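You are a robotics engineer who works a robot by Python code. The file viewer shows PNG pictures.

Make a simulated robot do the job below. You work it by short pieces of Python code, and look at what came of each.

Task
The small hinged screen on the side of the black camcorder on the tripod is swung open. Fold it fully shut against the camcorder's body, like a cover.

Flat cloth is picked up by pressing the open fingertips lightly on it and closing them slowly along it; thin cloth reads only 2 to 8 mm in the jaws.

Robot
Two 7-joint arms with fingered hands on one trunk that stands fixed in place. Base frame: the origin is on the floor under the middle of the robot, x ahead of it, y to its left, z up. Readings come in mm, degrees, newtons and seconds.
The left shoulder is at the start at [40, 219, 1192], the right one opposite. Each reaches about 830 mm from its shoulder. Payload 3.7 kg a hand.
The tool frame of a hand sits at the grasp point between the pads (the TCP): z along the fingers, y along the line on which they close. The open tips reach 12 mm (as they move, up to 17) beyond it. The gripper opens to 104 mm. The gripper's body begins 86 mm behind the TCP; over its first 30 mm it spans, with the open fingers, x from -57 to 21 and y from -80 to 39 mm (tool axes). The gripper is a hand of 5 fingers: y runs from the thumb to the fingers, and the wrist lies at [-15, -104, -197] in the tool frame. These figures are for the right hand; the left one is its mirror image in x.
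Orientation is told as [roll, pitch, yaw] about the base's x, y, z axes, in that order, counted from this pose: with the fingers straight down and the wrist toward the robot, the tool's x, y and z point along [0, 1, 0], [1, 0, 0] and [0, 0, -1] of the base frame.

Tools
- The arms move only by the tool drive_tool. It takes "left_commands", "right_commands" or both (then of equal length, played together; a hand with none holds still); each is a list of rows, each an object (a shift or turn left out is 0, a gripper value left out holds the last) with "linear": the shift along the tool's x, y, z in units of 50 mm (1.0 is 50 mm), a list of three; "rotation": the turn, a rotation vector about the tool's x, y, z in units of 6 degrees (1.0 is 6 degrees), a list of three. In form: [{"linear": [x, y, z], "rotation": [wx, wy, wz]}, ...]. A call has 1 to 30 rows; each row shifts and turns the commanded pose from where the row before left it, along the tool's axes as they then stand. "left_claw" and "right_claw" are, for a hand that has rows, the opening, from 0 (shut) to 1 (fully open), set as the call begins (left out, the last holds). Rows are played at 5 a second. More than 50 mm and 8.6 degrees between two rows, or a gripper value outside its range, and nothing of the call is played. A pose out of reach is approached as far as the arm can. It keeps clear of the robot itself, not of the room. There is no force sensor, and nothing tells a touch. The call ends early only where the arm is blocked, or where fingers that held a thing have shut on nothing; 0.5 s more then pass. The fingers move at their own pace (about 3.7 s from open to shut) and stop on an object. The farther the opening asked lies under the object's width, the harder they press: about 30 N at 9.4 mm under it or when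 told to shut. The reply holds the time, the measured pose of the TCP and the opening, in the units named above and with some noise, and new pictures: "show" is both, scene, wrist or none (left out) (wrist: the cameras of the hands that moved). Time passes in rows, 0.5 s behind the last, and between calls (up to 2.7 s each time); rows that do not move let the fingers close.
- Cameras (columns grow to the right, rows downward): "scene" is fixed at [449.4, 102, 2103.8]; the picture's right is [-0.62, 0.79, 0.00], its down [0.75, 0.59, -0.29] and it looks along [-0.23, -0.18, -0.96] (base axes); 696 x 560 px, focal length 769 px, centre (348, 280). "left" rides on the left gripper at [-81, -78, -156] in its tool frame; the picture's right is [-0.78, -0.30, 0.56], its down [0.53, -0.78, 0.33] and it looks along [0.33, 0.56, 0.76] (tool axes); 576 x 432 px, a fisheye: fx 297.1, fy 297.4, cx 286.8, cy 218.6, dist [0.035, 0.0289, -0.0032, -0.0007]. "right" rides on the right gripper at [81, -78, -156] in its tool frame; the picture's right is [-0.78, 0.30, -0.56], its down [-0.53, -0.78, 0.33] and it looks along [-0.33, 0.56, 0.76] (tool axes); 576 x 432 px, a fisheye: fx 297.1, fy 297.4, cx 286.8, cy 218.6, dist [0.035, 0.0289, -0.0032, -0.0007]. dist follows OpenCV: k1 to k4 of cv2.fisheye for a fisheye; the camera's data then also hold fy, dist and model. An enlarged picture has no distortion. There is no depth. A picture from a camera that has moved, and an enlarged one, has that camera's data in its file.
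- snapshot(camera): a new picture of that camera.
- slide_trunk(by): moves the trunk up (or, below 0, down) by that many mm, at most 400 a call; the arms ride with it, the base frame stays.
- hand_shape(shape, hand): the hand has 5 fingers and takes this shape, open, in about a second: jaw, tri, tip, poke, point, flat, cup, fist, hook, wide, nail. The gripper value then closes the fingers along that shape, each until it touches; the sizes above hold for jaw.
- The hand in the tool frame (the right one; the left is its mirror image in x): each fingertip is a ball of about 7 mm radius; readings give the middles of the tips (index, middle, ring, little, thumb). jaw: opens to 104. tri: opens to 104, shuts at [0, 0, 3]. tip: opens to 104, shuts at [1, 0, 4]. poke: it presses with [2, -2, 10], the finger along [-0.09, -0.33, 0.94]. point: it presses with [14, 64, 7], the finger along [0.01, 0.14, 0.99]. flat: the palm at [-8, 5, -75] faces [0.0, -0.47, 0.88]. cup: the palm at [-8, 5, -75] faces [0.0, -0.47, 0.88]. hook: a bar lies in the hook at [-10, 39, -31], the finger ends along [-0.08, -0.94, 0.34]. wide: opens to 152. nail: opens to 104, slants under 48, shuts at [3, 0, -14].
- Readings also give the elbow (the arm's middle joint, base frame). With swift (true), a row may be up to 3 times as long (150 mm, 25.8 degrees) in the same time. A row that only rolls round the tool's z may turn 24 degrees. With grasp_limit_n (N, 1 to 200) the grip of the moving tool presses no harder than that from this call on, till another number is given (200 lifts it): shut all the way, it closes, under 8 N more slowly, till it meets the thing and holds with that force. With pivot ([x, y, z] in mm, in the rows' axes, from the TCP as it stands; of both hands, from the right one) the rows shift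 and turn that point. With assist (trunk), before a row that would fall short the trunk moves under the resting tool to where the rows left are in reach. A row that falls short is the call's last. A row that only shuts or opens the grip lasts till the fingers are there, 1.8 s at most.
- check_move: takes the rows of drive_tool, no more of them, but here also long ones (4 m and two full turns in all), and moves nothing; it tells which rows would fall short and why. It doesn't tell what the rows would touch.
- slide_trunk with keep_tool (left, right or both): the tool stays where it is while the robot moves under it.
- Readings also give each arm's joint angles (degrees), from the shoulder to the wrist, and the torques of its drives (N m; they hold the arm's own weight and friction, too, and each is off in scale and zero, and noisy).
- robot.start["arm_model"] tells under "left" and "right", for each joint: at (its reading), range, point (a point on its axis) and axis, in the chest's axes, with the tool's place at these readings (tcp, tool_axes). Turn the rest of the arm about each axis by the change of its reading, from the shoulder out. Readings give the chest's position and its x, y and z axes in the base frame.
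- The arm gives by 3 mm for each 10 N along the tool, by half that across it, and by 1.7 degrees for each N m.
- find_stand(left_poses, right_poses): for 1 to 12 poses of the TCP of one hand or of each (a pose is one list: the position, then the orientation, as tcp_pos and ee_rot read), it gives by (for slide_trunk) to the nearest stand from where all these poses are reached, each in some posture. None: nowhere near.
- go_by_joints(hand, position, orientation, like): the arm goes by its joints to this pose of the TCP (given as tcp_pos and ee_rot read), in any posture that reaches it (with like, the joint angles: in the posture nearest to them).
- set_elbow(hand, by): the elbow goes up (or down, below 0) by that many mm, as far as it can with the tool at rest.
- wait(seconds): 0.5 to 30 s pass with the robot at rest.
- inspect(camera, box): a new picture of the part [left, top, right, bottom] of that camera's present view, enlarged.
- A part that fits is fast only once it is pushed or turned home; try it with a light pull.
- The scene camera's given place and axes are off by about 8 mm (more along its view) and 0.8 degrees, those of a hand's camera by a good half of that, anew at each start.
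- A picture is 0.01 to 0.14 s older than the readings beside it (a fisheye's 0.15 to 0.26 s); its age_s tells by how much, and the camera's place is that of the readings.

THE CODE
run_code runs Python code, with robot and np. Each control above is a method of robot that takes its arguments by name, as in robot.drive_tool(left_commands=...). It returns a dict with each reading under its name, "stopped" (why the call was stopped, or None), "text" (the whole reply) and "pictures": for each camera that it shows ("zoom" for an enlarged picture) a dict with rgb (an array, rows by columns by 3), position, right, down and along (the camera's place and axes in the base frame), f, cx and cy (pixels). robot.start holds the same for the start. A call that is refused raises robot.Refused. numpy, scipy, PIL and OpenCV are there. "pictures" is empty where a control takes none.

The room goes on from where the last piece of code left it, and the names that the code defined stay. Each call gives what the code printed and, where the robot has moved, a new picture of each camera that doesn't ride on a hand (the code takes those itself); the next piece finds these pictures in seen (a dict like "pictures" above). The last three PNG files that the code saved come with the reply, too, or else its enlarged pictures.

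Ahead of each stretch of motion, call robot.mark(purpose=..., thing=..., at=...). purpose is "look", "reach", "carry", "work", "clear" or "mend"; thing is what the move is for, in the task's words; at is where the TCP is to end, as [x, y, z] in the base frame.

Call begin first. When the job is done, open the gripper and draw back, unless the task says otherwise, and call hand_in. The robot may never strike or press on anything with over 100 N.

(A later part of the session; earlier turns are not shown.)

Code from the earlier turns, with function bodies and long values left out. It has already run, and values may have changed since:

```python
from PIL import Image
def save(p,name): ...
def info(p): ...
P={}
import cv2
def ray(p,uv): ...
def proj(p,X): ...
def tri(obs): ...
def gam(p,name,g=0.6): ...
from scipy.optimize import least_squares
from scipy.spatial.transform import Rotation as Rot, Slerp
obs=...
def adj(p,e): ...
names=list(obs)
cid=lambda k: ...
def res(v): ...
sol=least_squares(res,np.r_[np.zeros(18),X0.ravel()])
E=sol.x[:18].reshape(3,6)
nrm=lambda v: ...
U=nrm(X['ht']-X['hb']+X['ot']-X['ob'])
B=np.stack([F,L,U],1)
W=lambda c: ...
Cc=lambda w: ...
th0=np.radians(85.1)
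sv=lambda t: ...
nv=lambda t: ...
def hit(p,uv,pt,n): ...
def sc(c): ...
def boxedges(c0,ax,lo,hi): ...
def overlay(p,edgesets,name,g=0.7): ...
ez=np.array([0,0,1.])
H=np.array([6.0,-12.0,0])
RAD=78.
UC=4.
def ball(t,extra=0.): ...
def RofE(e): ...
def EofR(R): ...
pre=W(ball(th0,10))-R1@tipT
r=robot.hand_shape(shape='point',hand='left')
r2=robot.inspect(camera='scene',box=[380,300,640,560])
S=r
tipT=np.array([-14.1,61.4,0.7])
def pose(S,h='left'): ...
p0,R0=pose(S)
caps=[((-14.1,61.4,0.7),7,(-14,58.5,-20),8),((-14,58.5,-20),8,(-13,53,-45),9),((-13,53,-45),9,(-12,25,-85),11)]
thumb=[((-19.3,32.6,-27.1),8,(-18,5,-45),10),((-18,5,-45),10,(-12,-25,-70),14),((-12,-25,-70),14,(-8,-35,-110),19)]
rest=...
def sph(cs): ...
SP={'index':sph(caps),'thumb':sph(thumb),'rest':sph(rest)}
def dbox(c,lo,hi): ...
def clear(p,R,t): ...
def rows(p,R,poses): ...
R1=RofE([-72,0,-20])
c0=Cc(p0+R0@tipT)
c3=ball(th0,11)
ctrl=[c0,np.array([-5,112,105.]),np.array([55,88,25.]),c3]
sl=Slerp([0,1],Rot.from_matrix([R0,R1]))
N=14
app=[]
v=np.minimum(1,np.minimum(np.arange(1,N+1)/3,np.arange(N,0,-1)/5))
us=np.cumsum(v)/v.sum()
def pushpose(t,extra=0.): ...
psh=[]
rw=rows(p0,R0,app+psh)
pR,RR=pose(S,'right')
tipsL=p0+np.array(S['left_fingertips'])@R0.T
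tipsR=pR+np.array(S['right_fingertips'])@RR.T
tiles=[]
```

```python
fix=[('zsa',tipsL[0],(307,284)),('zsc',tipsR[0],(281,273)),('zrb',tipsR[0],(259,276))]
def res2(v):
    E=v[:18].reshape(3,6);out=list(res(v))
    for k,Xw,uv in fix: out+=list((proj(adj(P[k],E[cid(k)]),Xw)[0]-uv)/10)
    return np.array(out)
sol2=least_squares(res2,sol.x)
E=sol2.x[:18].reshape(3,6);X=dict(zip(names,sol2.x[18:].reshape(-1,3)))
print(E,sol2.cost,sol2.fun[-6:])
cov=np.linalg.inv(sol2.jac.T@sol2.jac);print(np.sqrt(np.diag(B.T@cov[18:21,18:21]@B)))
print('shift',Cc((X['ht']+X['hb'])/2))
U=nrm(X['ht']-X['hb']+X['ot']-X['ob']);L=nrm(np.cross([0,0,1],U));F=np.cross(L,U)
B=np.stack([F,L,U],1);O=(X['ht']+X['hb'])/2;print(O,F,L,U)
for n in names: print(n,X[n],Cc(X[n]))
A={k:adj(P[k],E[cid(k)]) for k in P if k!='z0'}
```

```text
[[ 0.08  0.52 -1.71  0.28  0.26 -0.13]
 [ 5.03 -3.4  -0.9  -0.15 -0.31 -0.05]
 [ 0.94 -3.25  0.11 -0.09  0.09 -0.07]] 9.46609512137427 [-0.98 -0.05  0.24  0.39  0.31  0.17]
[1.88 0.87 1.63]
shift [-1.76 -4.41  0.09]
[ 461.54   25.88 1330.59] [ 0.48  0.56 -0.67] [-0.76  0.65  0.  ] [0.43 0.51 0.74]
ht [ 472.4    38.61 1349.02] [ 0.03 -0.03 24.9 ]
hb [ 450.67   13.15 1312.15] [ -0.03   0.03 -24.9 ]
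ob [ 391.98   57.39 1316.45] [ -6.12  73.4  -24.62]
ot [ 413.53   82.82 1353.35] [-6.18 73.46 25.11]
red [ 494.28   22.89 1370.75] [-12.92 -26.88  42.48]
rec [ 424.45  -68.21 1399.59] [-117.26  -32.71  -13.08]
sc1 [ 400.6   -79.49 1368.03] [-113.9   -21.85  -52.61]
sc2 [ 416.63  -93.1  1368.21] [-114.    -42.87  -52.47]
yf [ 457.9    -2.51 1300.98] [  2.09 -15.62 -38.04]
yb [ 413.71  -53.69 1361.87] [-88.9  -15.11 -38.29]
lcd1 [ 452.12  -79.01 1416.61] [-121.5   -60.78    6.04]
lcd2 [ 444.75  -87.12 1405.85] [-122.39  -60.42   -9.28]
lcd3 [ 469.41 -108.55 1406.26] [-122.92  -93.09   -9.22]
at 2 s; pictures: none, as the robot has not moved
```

```python
c0=Cc(p0+R0@tipT);c3=ball(th0,10)
ctrl=[c0,np.array([-5,112,105.]),np.array([52,88,25.]),c3]
app=[]
for u in us:
    u=min(u,1.)
    c=(1-u)**3*ctrl[0]+3*u*(1-u)**2*ctrl[1]+3*u*u*(1-u)*ctrl[2]+u**3*ctrl[3]
    R=sl(u).as_matrix();p=W(c)-R@tipT;app.append((p,R))
robot.mark(purpose='reach',thing='the camcorder\'s hinged screen',at=[float(v) for v in app[-1][0]])
S=robot.drive_tool(left_commands=rows(p0,R0,app));print(S['text'],S['stopped'])
cmd=app[-1];print(cmd[0],EofR(cmd[1]))
p,R=pose(S);tip=p+R@np.array(S['left_fingertips'][0]);print(Cc(tip))
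def look(tag,t,cams=(('scene',[200,345,400,520]),('right',[0,100,170,250]),('left',None))):
    p,R=pose(S);tips=p+np.array(S['left_fingertips'])@R.T
    for cam,box in cams:
        k='z'+cam[0]+tag
        if box is None:
            P[k]=robot.snapshot(camera=cam)['pictures'][cam]
        else: P[k]=robot.inspect(camera=cam,box=box)['pictures']['zoom']
        q=A[k]=adj(P[k],E[cid(k)])
        q=dict(q);im=np.asarray(q['rgb']).astype(np.uint8).copy()
        for Xw in tips[[0]]:
            c=proj(q,Xw)[0];rad=7*q['f']/((Xw-q['position'])@q['along'])
            cv2.circle(im,tuple(int(v) for v in np.round(c)),int(round(rad)),(255,255,0),1)
        q['rgb']=im
        overlay(q,[(boxedges(H,[sv(t),nv(t),ez],[0,-5,-31],[97,5,31]),(255,0,0))],k+'.png')
look('5',th0)
```

```text
t: 5.6
left_tcp_pos: [362.6, 109.3, 1307.7]
left_ee_rot: [-71.6, 0.0, -20.1]
left_finger_gap: 0.3
left_shape: point
left_fingertips: [[-12.8, 59.4, 3.0], [9.6, -6.5, -57.4], [24.8, -10.3, -63.6], [36.2, -10.1, -67.3], [-16.3, 30.9, -27.2]]
left_joint angles: [106.1, 72.6, -74.4, 118.1, -39.8, 44.1, -129.4]
left_joint torques: [8.09, -1.46, 5.48, -2.14, 0.3, -1.04, -0.01]
left_elbow: [146.5, 515.7, 1229.1]
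right_tcp_pos: [397.7, -152.6, 1478.2]
right_ee_rot: [0.0, 0.1, 0.1]
right_finger_gap: 103.9
right_shape: jaw
right_fingertips: [[6.1, 57.8, 3.6], [-10.9, 58.4, 4.2], [-27.9, 59.3, 0.3], [-42.8, 56.9, -18.3], [0.0, -58.4, 2.1]]
right_joint angles: [151.9, 23.7, -88.8, 60.4, -74.9, 110.8, -140.2]
right_joint torques: [10.67, -1.39, 3.42, -1.8, -0.34, -0.53, 0.0]
right_elbow: [179.7, -329.7, 1457.1]
left joints allow a turn about the tool's z of: [30.0, -140.0]
trunk travel left (down, up): [-429.0, 42.0]
chest position: [1.8, -0.6, 1192.2]
chest axes: [[1.0, 0.0, -0.0013], [0.0, 1.0, -0.0009], [0.0013, 0.0009, 1.0]] None
[ 366.01  109.44 1306.09] [-72.   0. -20.]
[17.91 71.3   0.45]
at 6 s; pictures: scene, zs5.png, zr5.png, zl5.png
```

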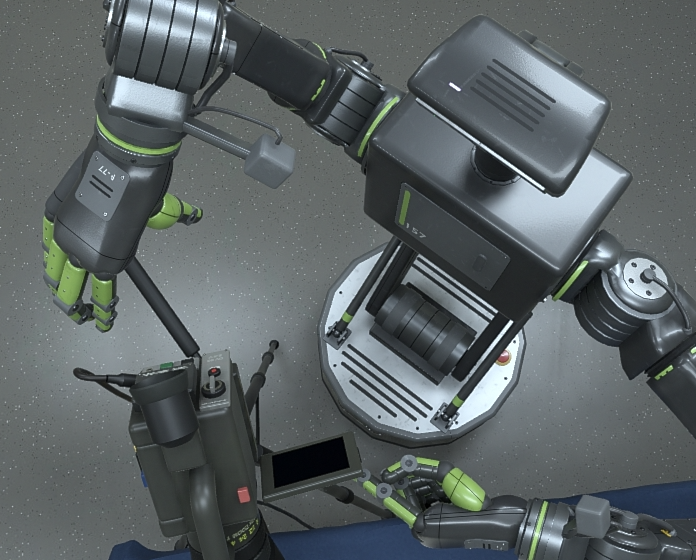

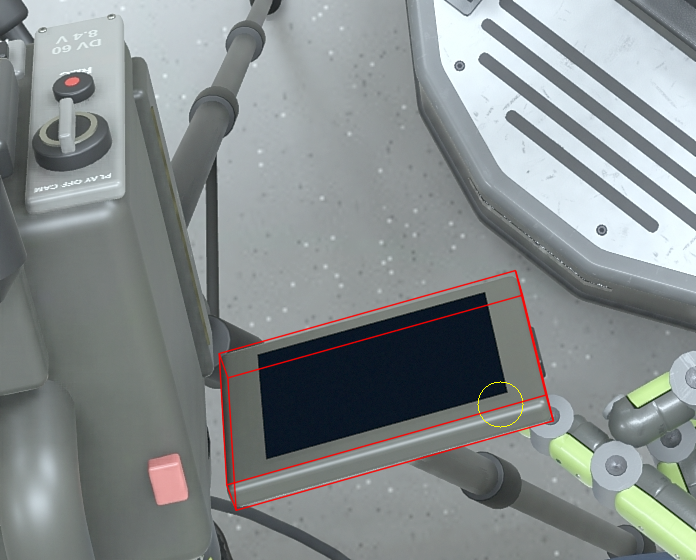

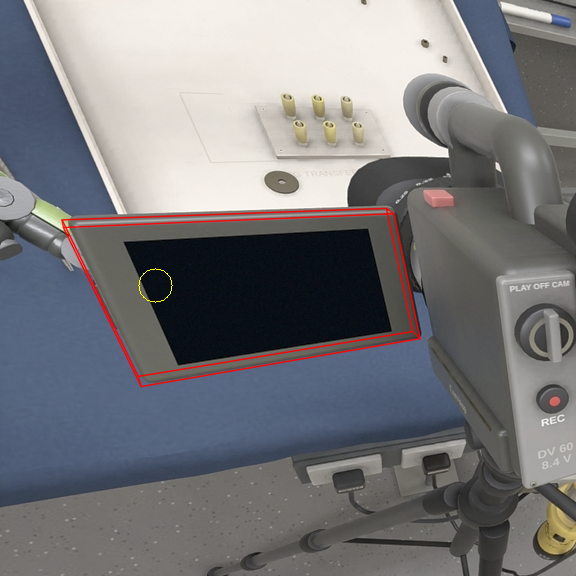

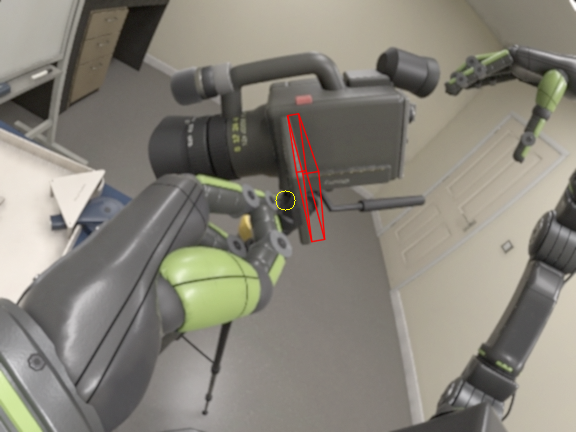

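```python
rr=robot.inspect(camera='left',box=[235,80,425,260]);P['zl6']=rr['pictures']['zoom'];gam(P['zl6'],'zl6.png');info(P['zl6'])
rr=robot.inspect(camera='left',box=[240,160,336,256]);P['zl7']=rr['pictures']['zoom'];gam(P['zl7'],'zl7.png')
rr=robot.inspect(camera='scene',box=[330,430,446,524]);P['zs7']=rr['pictures']['zoom'];gam(P['zs7'],'zs7.png')
print(rr['text'])
```

```text
{'position': array([ 332.6,  253.2, 1431.8]), 'right': array([-0.54, -0.63,  0.56]), 'down': array([-0.78,  0.13, -0.61]), 'along': array([ 0.31, -0.77, -0.56]), 'f': 799.3, 'cx': 150.2, 'cy': 441.2, 'age_s': 0.228}
5.96 times; it has an f, cx and cy of its own
at 6 s; pictures: zl6.png, zl7.png, zs7.png
```

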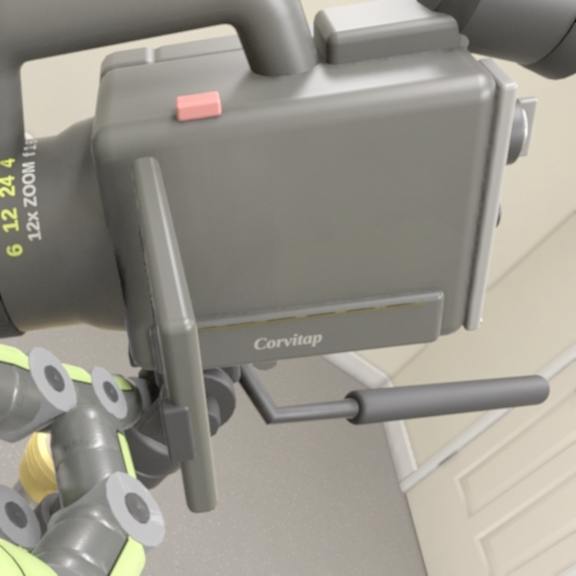

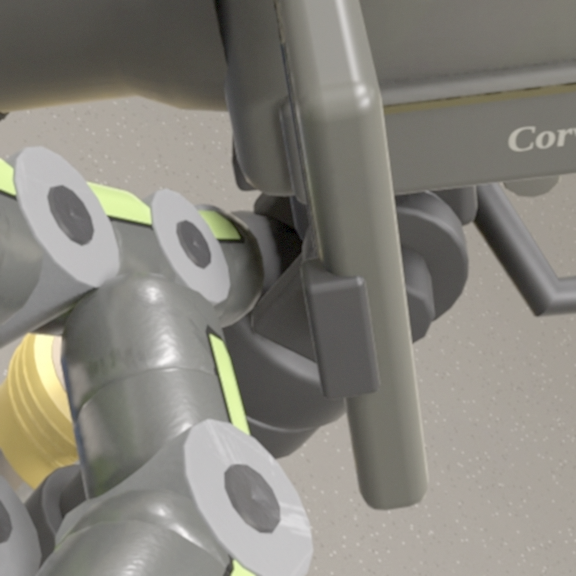

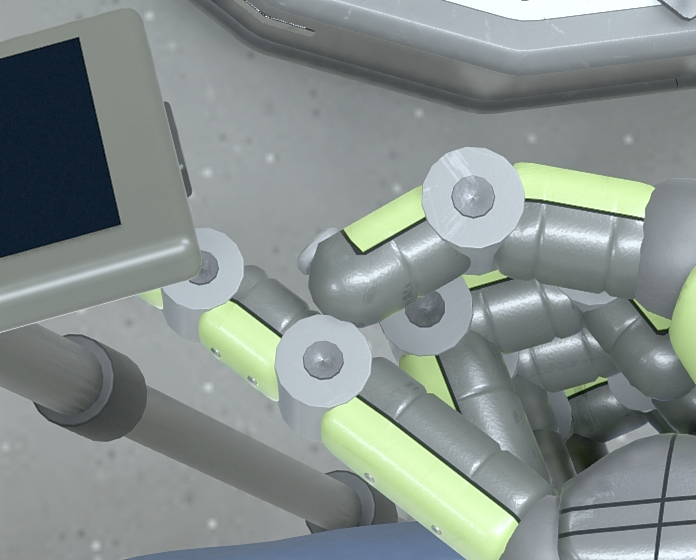

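```python
def adj(p,e):
    q=dict(p);M=np.stack([p['right'],p['down'],p['along']],1);R=Rot.from_rotvec(M@np.radians(e[3:6])).as_matrix()
    q['position']=np.array(p['position'])+M@e[:3]
    for a in('right','down','along'): q[a]=R@np.array(p[a])
    return q
p,R=pose(S);tips=p+np.array(S['left_fingertips'])@R.T
obs['red']['zl6']=(199,99); obs['yb']['zl6']=(419,303)
fix=fix[:3]+[('zs7',tips[4],(354,280)),('zl7',tips[0],(272,250))]
print([ (k,proj(P[k],Xw)[0],uv) for k,Xw,uv in fix])
print(proj(P['zl6'],X['red']),proj(P['zl6'],X['yb']))
v0=sol2.x.copy();v0[:18]=0
fixall=fix;fix=fixall[:4]
sol3=least_squares(res2,v0)
E3=sol3.x[:18].reshape(3,6);X3=dict(zip(names,sol3.x[18:].reshape(-1,3)))
print(E3,sol3.cost,sol3.fun)
for n in names: print(n,X3[n],Cc(X3[n]))
print(proj(adj(P['zl7'],E3[1]),tips[[0,4]]))
```

```text
[('zsa', array([350.42, 285.85]), (307, 284)), ('zsc', array([348.23, 280.07]), (281, 273)), ('zrb', array([291.16, 292.91]), (259, 276)), ('zs7', array([379.28, 295.64]), (354, 280)), ('zl7', array([266.31, 208.95]), (272, 250))]
[[217.2   78.75]] [[439.31 280.9 ]]
[[ 2.04 -2.04  1.02 -0.27  0.23 -0.06]
 [ 2.99 -4.08  4.47  0.3  -0.   -0.25]
 [ 2.12  1.73  3.44 -0.11  0.14 -0.18]] 15.19333779194244 [ 0.55  0.47  0.63 -0.68 -0.15  0.15  0.48 -0.05 -0.07 -0.03  0.52 -0.04
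 -0.23  0.1   0.36  0.22 -0.23 -0.28 -0.09  0.22  0.57 -0.1  -0.28 -0.13
  0.17  0.09 -0.36 -0.86 -0.37  0.57 -0.14  0.38 -0.03 -0.4  -0.02  0.39
  0.23 -0.35 -0.39  0.14 -0.12 -0.27 -0.4   0.34 -0.79 -0.45 -0.11  0.15
 -0.55 -0.16 -0.34 -0.3  -0.4   0.3  -0.06  1.11  1.18 -1.09  0.88  0.58
 -0.84 -0.6  -0.18  0.89  0.08  0.06  0.01 -0.09 -0.02 -0.01 -0.    0.02
  0.34 -0.34  0.17 -0.53  0.46 -0.12  1.07 -1.46  1.6   1.05 -0.   -0.89
  0.76  0.62  1.23 -0.4   0.49 -0.63 -1.14 -0.67  0.93 -0.5   0.81 -0.57
 -0.7   0.69]
ht [ 473.94   38.78 1343.86] [ 4.34 -1.1  21.82]
hb [ 452.28   13.04 1306.29] [  4.61  -1.27 -28.61]
ob [ 392.92   57.61 1310.64] [ -1.65  72.83 -28.4 ]
ot [ 414.44   83.25 1348.24] [-2.07 73.04 21.94]
red [ 495.91   22.96 1366.05] [ -8.94 -28.08  39.73]
rec [ 425.68  -68.96 1395.08] [-114.07  -34.13  -16.28]
sc1 [ 401.78  -80.49 1362.94] [-110.48  -23.39  -56.39]
sc2 [ 417.97  -94.19 1363.18] [-110.61  -44.6   -56.18]
yf [ 459.67   -2.77 1294.92] [  6.87 -17.14 -41.9 ]
yb [ 415.73  -54.65 1355.27] [-84.04 -17.28 -42.8 ]
lcd1 [ 453.93  -79.89 1411.91] [-117.96  -62.73    2.9 ]
lcd2 [ 446.54  -88.13 1400.99] [-118.85  -62.44  -12.63]
lcd3 [ 471.57 -109.8  1401.35] [-119.3   -95.55  -12.55]
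[[242.32 247.95]
 [176.5  323.77]]
at 6 s; pictures: none, as the robot has not moved
```

```python
E=E3;X=X3
U=nrm(X['ht']-X['hb']+X['ot']-X['ob']);L=nrm(np.cross([0,0,1],U));F=np.cross(L,U)
B=np.stack([F,L,U],1);O=(X['ht']+X['hb'])/2
A={k:adj(P[k],E[cid(k)]) for k in P if k!='z0'}
tipT=np.array(S['left_fingertips'][0]);p,R=pose(S);R1=R
c=Cc(p+R@tipT)-H;r0=c@sv(th0);print(r0,c@nv(th0),c[2])
def pushpose(t,extra=0.):
    Rr=Rot.from_rotvec(U*(th0-t)*0.4).as_matrix()@R1
    rad=r0-7*0.6*(th0-t)
    return W(H+rad*sv(t)+(12+extra)*nv(t)+c[2]*ez)-Rr@tipT,Rr
N=16
v=np.minimum(1,np.minimum(np.arange(2,N+2)/4,np.arange(N,0,-1)/4));uu=np.cumsum(v)/v.sum()
tend=np.radians(6)
psh=[pushpose(th0)]+[pushpose(th0+(tend-th0)*u) for u in uu]
robot.mark(purpose='work',thing='the camcorder\'s hinged screen',at=[float(v) for v in pushpose(0.)[0]])
S=robot.drive_tool(left_commands=rows(p,R,psh));print(S['text'],S['stopped'])
print(psh[-1][0],EofR(psh[-1][1]))
p,R=pose(S);tip=p+R@np.array(S['left_fingertips'][0]);print(Cc(tip))
look('8',tend,cams=(('scene',[160,340,360,520]),('right',[60,100,200,250]),('left',[200,90,400,290])))
```

```text
83.43761766910973 14.955686344513747 4.023434445275781
t: 10.1
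left_tcp_pos: [366.7, -0.9, 1382.6]
left_ee_rot: [-60.3, 17.8, 5.5]
left_finger_gap: 0.3
left_shape: point
left_fingertips: [[-13.0, 63.0, -0.5], [9.6, -6.5, -57.4], [24.8, -10.3, -63.6], [36.2, -10.1, -67.3], [-16.3, 30.9, -27.2]]
left_joint angles: [139.8, 44.2, -86.7, 109.2, -64.4, 59.6, -66.3]
left_joint torques: [7.59, -1.75, 4.04, -4.34, -0.44, -0.9, 0.03]
left_elbow: [195.0, 427.7, 1376.9]
right_tcp_pos: [398.2, -153.9, 1478.1]
right_ee_rot: [0.0, 0.1, 0.1]
right_finger_gap: 103.9
right_shape: jaw
right_fingertips: [[6.1, 57.8, 3.6], [-10.9, 58.4, 4.2], [-27.9, 59.3, 0.3], [-42.8, 56.9, -18.3], [0.0, -58.4, 2.1]]
right_joint angles: [152.0, 23.6, -88.8, 60.2, -74.9, 110.8, -140.4]
right_joint torques: [10.86, -1.09, 3.51, -1.88, -0.31, -0.51, 0.0]
right_elbow: [181.5, -329.2, 1456.5]
left joints allow a turn about the tool's z of: [90.0, -300.0]
trunk travel left (down, up): [-429.0, 42.0]
chest position: [0.0, 0.4, 1191.0]
chest axes: [[1.0, 0.0, -0.0014], [0.0, 1.0, -0.0002], [0.0014, 0.0002, 1.0]] None
[ 364.99   -3.63 1383.52] [-60.18  17.65   5.55]
[-63.71   7.79   9.15]
at 10 s; pictures: scene, zs8.png, zr8.png, zl8.png
```

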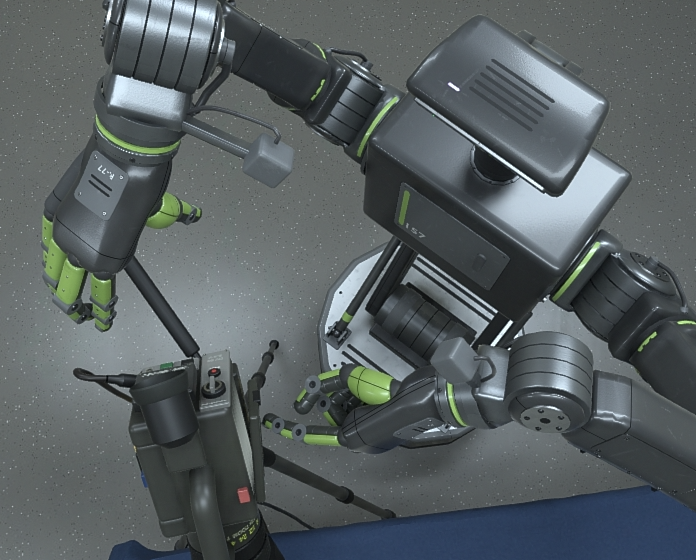

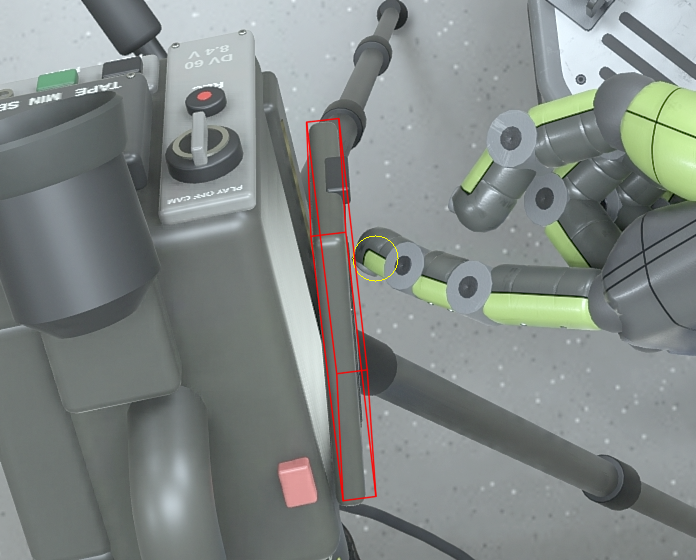

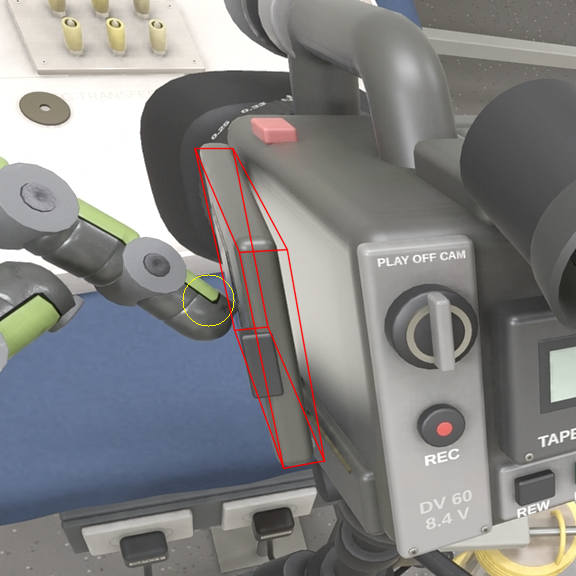

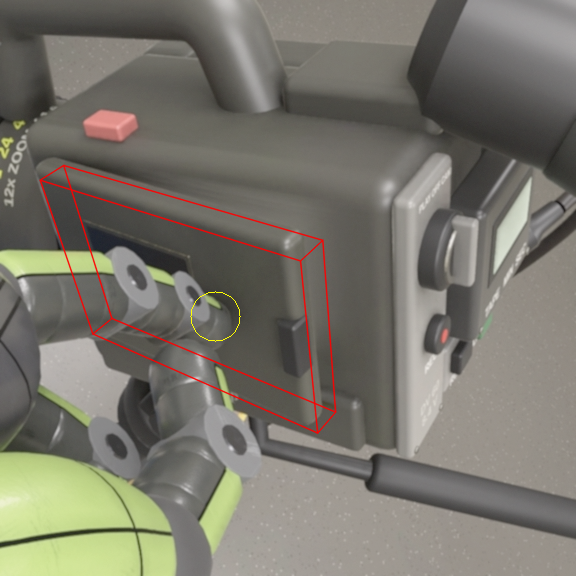

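```python
rr=robot.inspect(camera='scene',box=[180,365,320,510]);P['zs9']=rr['pictures']['zoom'];gam(P['zs9'],'zs9.png');A['zs9']=adj(P['zs9'],E[0])
a=hit(A['zs8'],(346,245),[0,0,30],ez);b=hit(A['zs8'],(364,495),[0,0,30],ez);print(a,b,np.degrees(np.arctan2(a[1]-b[1],b[0]-a[0])))
print(proj(A['zs8'],X['rec']),proj(A['zs8'],X['red']))
def shift(pa,pb,box):
    l,t,r_,b_=box
    ga=cv2.cvtColor(np.asarray(pa['rgb']).astype(np.uint8),cv2.COLOR_RGB2GRAY)[t:b_,l:r_].astype(np.float32)
    gb=cv2.cvtColor(np.asarray(pb['rgb']).astype(np.uint8),cv2.COLOR_RGB2GRAY)[t:b_,l:r_].astype(np.float32)
    return cv2.findTransformECC(ga,gb,np.eye(2,3,dtype=np.float32),cv2.MOTION_TRANSLATION)[1][:,2]
def bodyshift():
    q=robot.inspect(camera='scene',box=[110,330,290,560])['pictures']['zoom']
    print('body shift px (0.38 mm each)',shift(P['zs2'],q,(352,60,418,190)),shift(P['zs2'],q,(430,372,474,428)))
bodyshift()
```

```text
[-84.73   2.31  30.  ] [  6.08 -10.43  30.  ] 7.985294924011971
[[203.54  94.69]] [[298.02 486.52]]
body shift px (0.38 mm each) [0.14 0.8 ] [-0.02  0.79]
at 10 s; pictures: zs9.png
```

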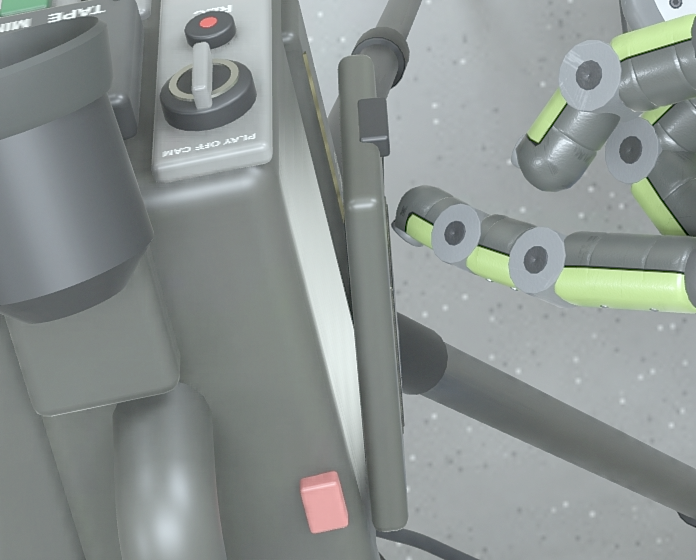

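```python
p,R=pose(S)
d=B@np.array([-1.5,-11.5,0])
seq=[(p+d*u,R) for u in (0.3,0.6,0.85,1.0)]
robot.mark(purpose='work',thing='the camcorder\'s hinged screen',at=[float(v) for v in seq[-1][0]])
S=robot.drive_tool(left_commands=rows(p,R,seq));print(S['text'],S['stopped'])
p,R=pose(S);tip=p+R@np.array(S['left_fingertips'][0]);print(Cc(tip),seq[-1][0])
bodyshift()
rr=robot.inspect(camera='scene',box=[180,365,320,510]);P['zs10']=rr['pictures']['zoom'];gam(P['zs10'],'zs10.png');A['zs10']=adj(P['zs10'],E[0])
rr=robot.inspect(camera='right',box=[80,115,180,230]);P['zr10']=rr['pictures']['zoom'];gam(P['zr10'],'zr10.png');A['zr10']=adj(P['zr10'],E[2])
```

```text
t: 11.3
left_tcp_pos: [373.0, -8.2, 1383.5]
left_ee_rot: [-60.4, 17.7, 5.7]
left_finger_gap: 96.1
left_shape: point
left_fingertips: [[-12.9, 62.1, 1.0], [9.6, -6.5, -57.4], [24.8, -10.3, -63.6], [36.2, -10.1, -67.3], [-16.3, 30.9, -27.2]]
left_joint angles: [139.3, 42.1, -87.0, 107.3, -65.2, 59.3, -66.2]
left_joint torques: [7.85, -2.91, 3.99, -4.86, -0.58, -1.18, 0.04]
left_elbow: [203.8, 416.3, 1378.4]
right_tcp_pos: [397.3, -151.8, 1476.8]
right_ee_rot: [-0.1, 0.1, 0.1]
right_finger_gap: 103.9
right_shape: jaw
right_fingertips: [[6.1, 57.8, 3.6], [-10.9, 58.4, 4.2], [-27.9, 59.3, 0.3], [-42.8, 56.9, -18.3], [0.0, -58.4, 2.1]]
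right_joint angles: [151.9, 23.5, -88.8, 60.1, -75.0, 110.8, -140.4]
right_joint torques: [10.24, -1.73, 3.2, -2.01, -0.36, -0.57, 0.0]
right_elbow: [178.9, -328.7, 1450.9]
left joints allow a turn about the tool's z of: [90.0, -310.0]
trunk travel left (down, up): [-429.0, 42.0]
chest position: [1.8, 0.5, 1190.5]
chest axes: [[1.0, 0.0002, -0.0007], [-0.0002, 1.0, -0.001], [0.0007, 0.001, 1.0]] None
[-66.29  -1.71   7.53] [ 374.78   -9.16 1383.6 ]
body shift px (0.38 mm each) [0.15 1.01] [-0.   0.9]
at 11 s; pictures: scene, zs10.png, zr10.png
```

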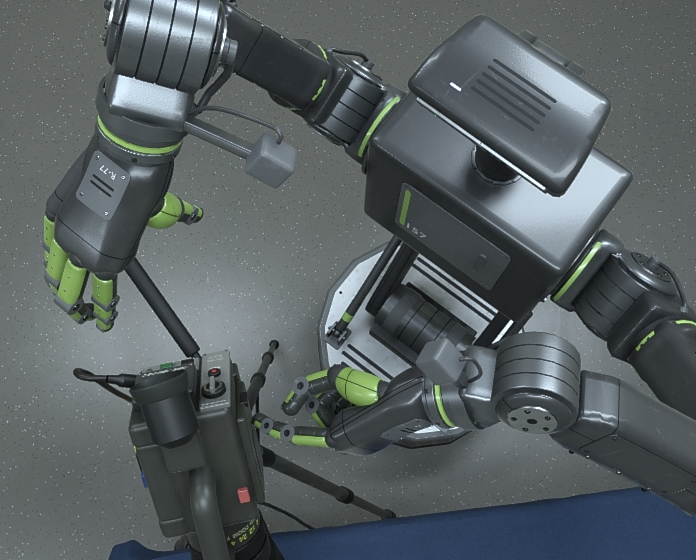

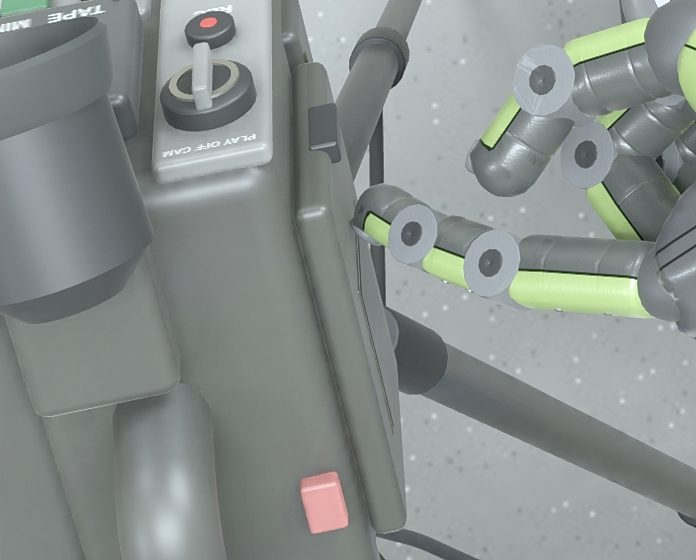

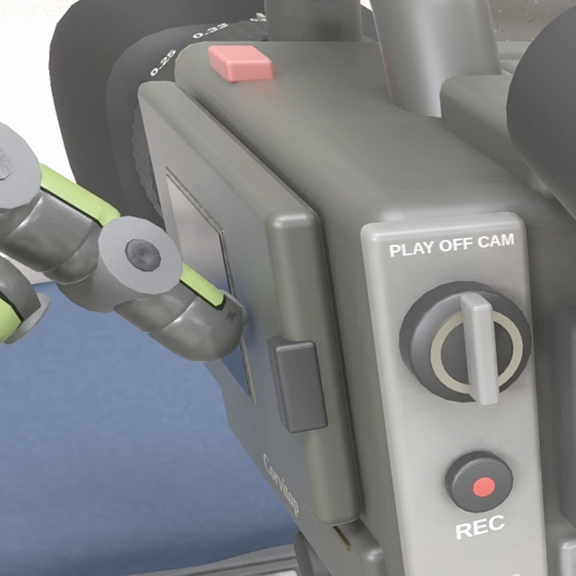

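```python
def edge(p,a,b,w=5,n=30):
    from scipy.ndimage import map_coordinates,gaussian_filter
    g=gaussian_filter(np.asarray(p['rgb']).astype(float).mean(2),0.8)
    a=np.array(a,float);b=np.array(b,float);t=nrm(b-a);m=np.array([-t[1],t[0]]);o=np.arange(-w,w+.01,.25);pts=[]
    for u in np.linspace(0,1,n):
        q=a+(b-a)*u
        pr=np.mean([map_coordinates(g,[(q+t*k)[1]+o*m[1],(q+t*k)[0]+o*m[0]],order=1) for k in range(-3,4)],0)
        pts.append(q+m*o[np.argmax(np.abs(np.gradient(pr)))])
    return np.array(pts)
def ang(k,a,b,u,w=5):
    pts=np.array([hit(A[k],uv,[0,0,u],ez) for uv in edge(A[k],a,b,w)])
    from scipy.stats import theilslopes
    s=theilslopes(pts[:,1],pts[:,0]);print(k,'angle',round(-np.degrees(np.arctan(s[0])),2),'L at ends',pts[0],pts[-1],np.std(pts[:,1]-s[0]*pts[:,0]))
ang('zs10',(299,235),(370,508),30)
ang('zr10',(190,96),(312,208),30)
ang('zs9',(345,225),(366,440),30)
# body reference lines: top edge of the raised strip under the screen
ang('zs3',(268,8),(324,240),-33)
ang('zr3',(350,452),(440,567),-33,8)
rr=robot.inspect(camera='scene',box=[215,370,285,510]);P['zs11']=rr['pictures']['zoom'];gam(P['zs11'],'zs11.png')
rr=robot.inspect(camera='right',box=[120,150,165,220]);P['zr11']=rr['pictures']['zoom'];gam(P['zr11'],'zr11.png')
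```

```text
zs10 angle 0.02 L at ends [-82.02 -19.49  30.  ] [  0.65 -17.7   30.  ] 0.5639527973837939
zr10 angle -0.33 L at ends [ -0.51 -18.69  30.  ] [-79.32 -20.01  30.  ] 0.3000262546956897
zs9 angle 7.65 L at ends [-82.22  -7.57  30.  ] [-19.96 -15.94  30.  ] 0.2393296277842994
zs3 angle 0.47 L at ends [-42.23 -19.24 -33.  ] [  6.8  -19.63 -33.  ] 0.015684357796430837
zr3 angle 0.04 L at ends [ -4.94 -18.58 -33.  ] [-68.34 -18.46 -33.  ] 0.019405516675108456
at 11 s; pictures: zs11.png, zr11.png
```

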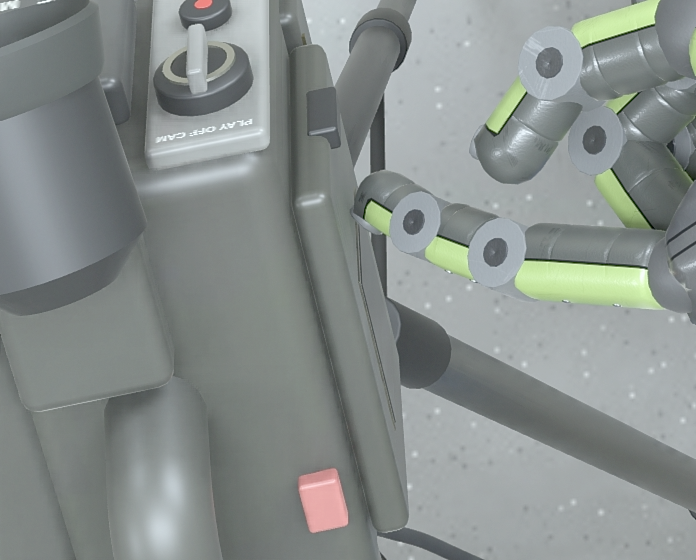

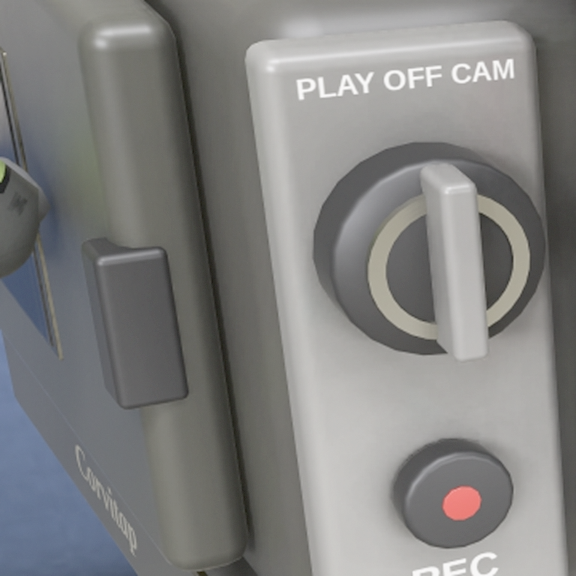

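```python
p,R=pose(S)
d=np.array([-55.,100.,20.]);print(d@B)
seq=[(p+d*u,R) for u in (0.06,0.2,0.42,0.65,0.85,0.96,1.0)]
robot.mark(purpose='clear',thing='the camcorder\'s hinged screen',at=[float(v) for v in seq[-1][0]])
print(robot.check_move(left_commands=rows(p,R,seq))['text'])
S=robot.drive_tool(left_commands=rows(p,R,seq),left_claw=1.0);print(S['text'],S['stopped'])
bodyshift()
rr=robot.inspect(camera='scene',box=[180,365,320,510]);P['zs12']=rr['pictures']['zoom'];gam(P['zs12'],'zs12.png');A['zs12']=adj(P['zs12'],E[0])
rr=robot.inspect(camera='right',box=[80,115,180,230]);P['zr12']=rr['pictures']['zoom'];gam(P['zr12'],'zr12.png');A['zr12']=adj(P['zr12'],E[2])
gam(robot.snapshot(camera='left')['pictures']['left'],'l12.png',0.8)
ang('zs12',(299,235),(370,508),30)
print('screen tab shift px',shift(P['zs10'],P['zs12'],(298,95,335,225)))
```

```text
[ 17.38 106.45  42.33]
every row is in reach
left fingertips at the last pose, as now bent (base frame): [[382.0, 88.0, 1396.0], [314.0, 144.0, 1426.0], [307.0, 155.0, 1416.0], [303.0, 165.0, 1408.0], [356.0, 108.0, 1422.0]]
t: 13.3
left_tcp_pos: [320.0, 88.8, 1403.7]
left_ee_rot: [-60.4, 17.8, 5.5]
left_finger_gap: 96.1
left_shape: point
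left_fingertips: [[-13.9, 62.0, -1.6], [9.6, -6.5, -57.4], [24.8, -10.3, -63.6], [36.2, -10.1, -67.3], [-16.3, 30.9, -27.2]]
left_joint angles: [143.1, 58.4, -81.2, 111.4, -55.1, 71.0, -74.0]
left_joint torques: [6.02, -5.15, 3.34, -4.63, -0.33, -0.9, -0.04]
left_elbow: [147.9, 478.5, 1339.2]
right_tcp_pos: [397.8, -152.7, 1477.2]
right_ee_rot: [0.0, 0.1, 0.1]
right_finger_gap: 103.9
right_shape: jaw
right_fingertips: [[6.1, 57.8, 3.6], [-10.9, 58.4, 4.2], [-27.9, 59.3, 0.3], [-42.8, 56.9, -18.3], [0.0, -58.4, 2.1]]
right_joint angles: [151.9, 23.5, -88.8, 60.1, -75.0, 110.8, -140.4]
right_joint torques: [11.14, -1.44, 3.52, -1.77, -0.33, -0.51, 0.0]
right_elbow: [178.9, -328.7, 1450.9]
left joints allow a turn about the tool's z of: [80.0, -270.0]
trunk travel left (down, up): [-429.0, 42.0]
chest position: [3.1, 1.5, 1190.9]
chest axes: [[1.0, 0.0, -0.0011], [0.0, 1.0, -0.0005], [0.0011, 0.0005, 1.0]] None
body shift px (0.38 mm each) [0.19 1.12] [0.16 0.95]
zs12 angle 0.02 L at ends [-82.02 -19.49  30.  ] [  0.64 -17.46  30.  ] 0.5642838331518539
screen tab shift px [0.13 0.14]
at 13 s; pictures: scene, zs12.png, zr12.png, l12.png
```

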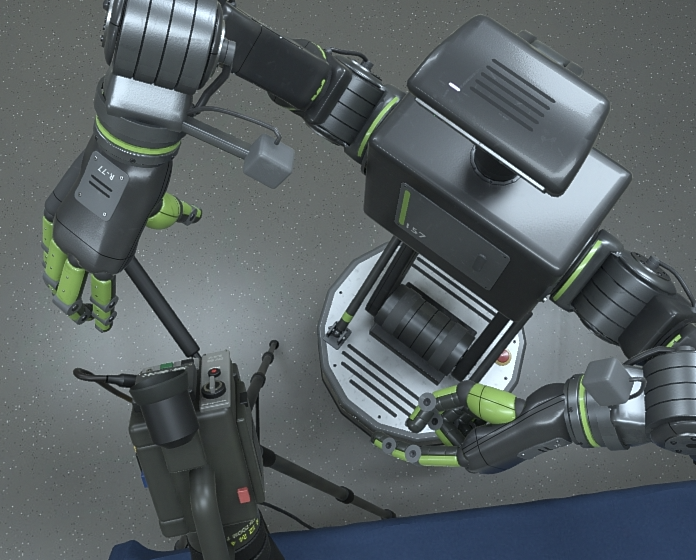

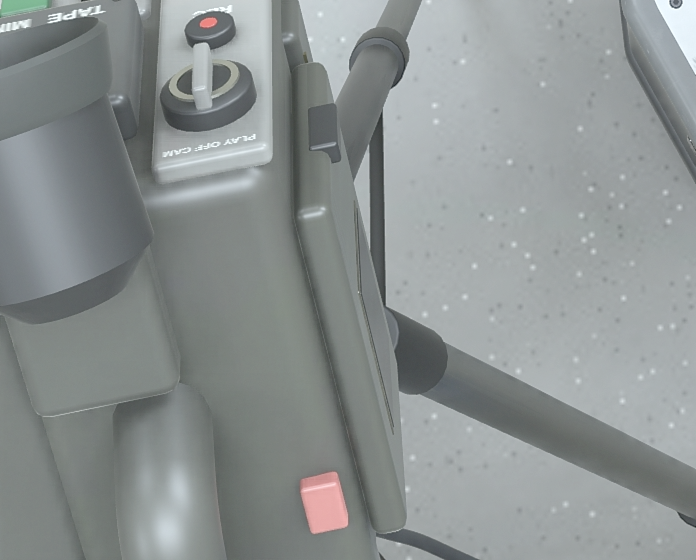

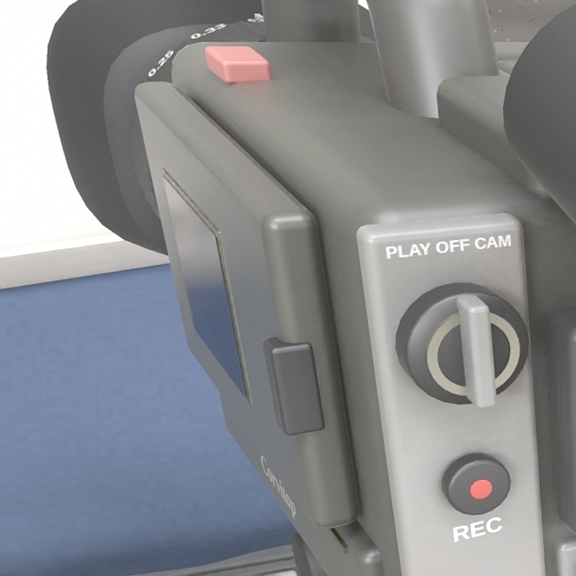

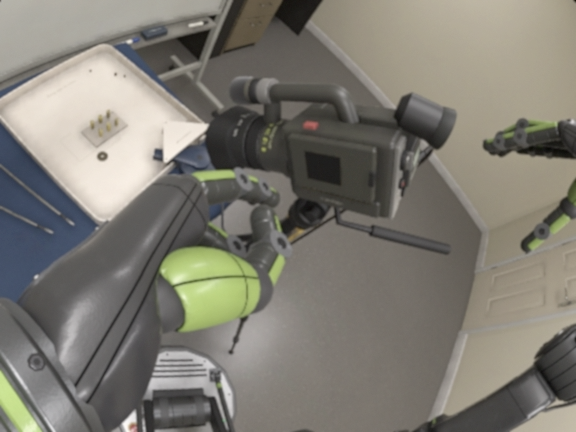

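Request:
hand_in()

```text
Handed in.
```

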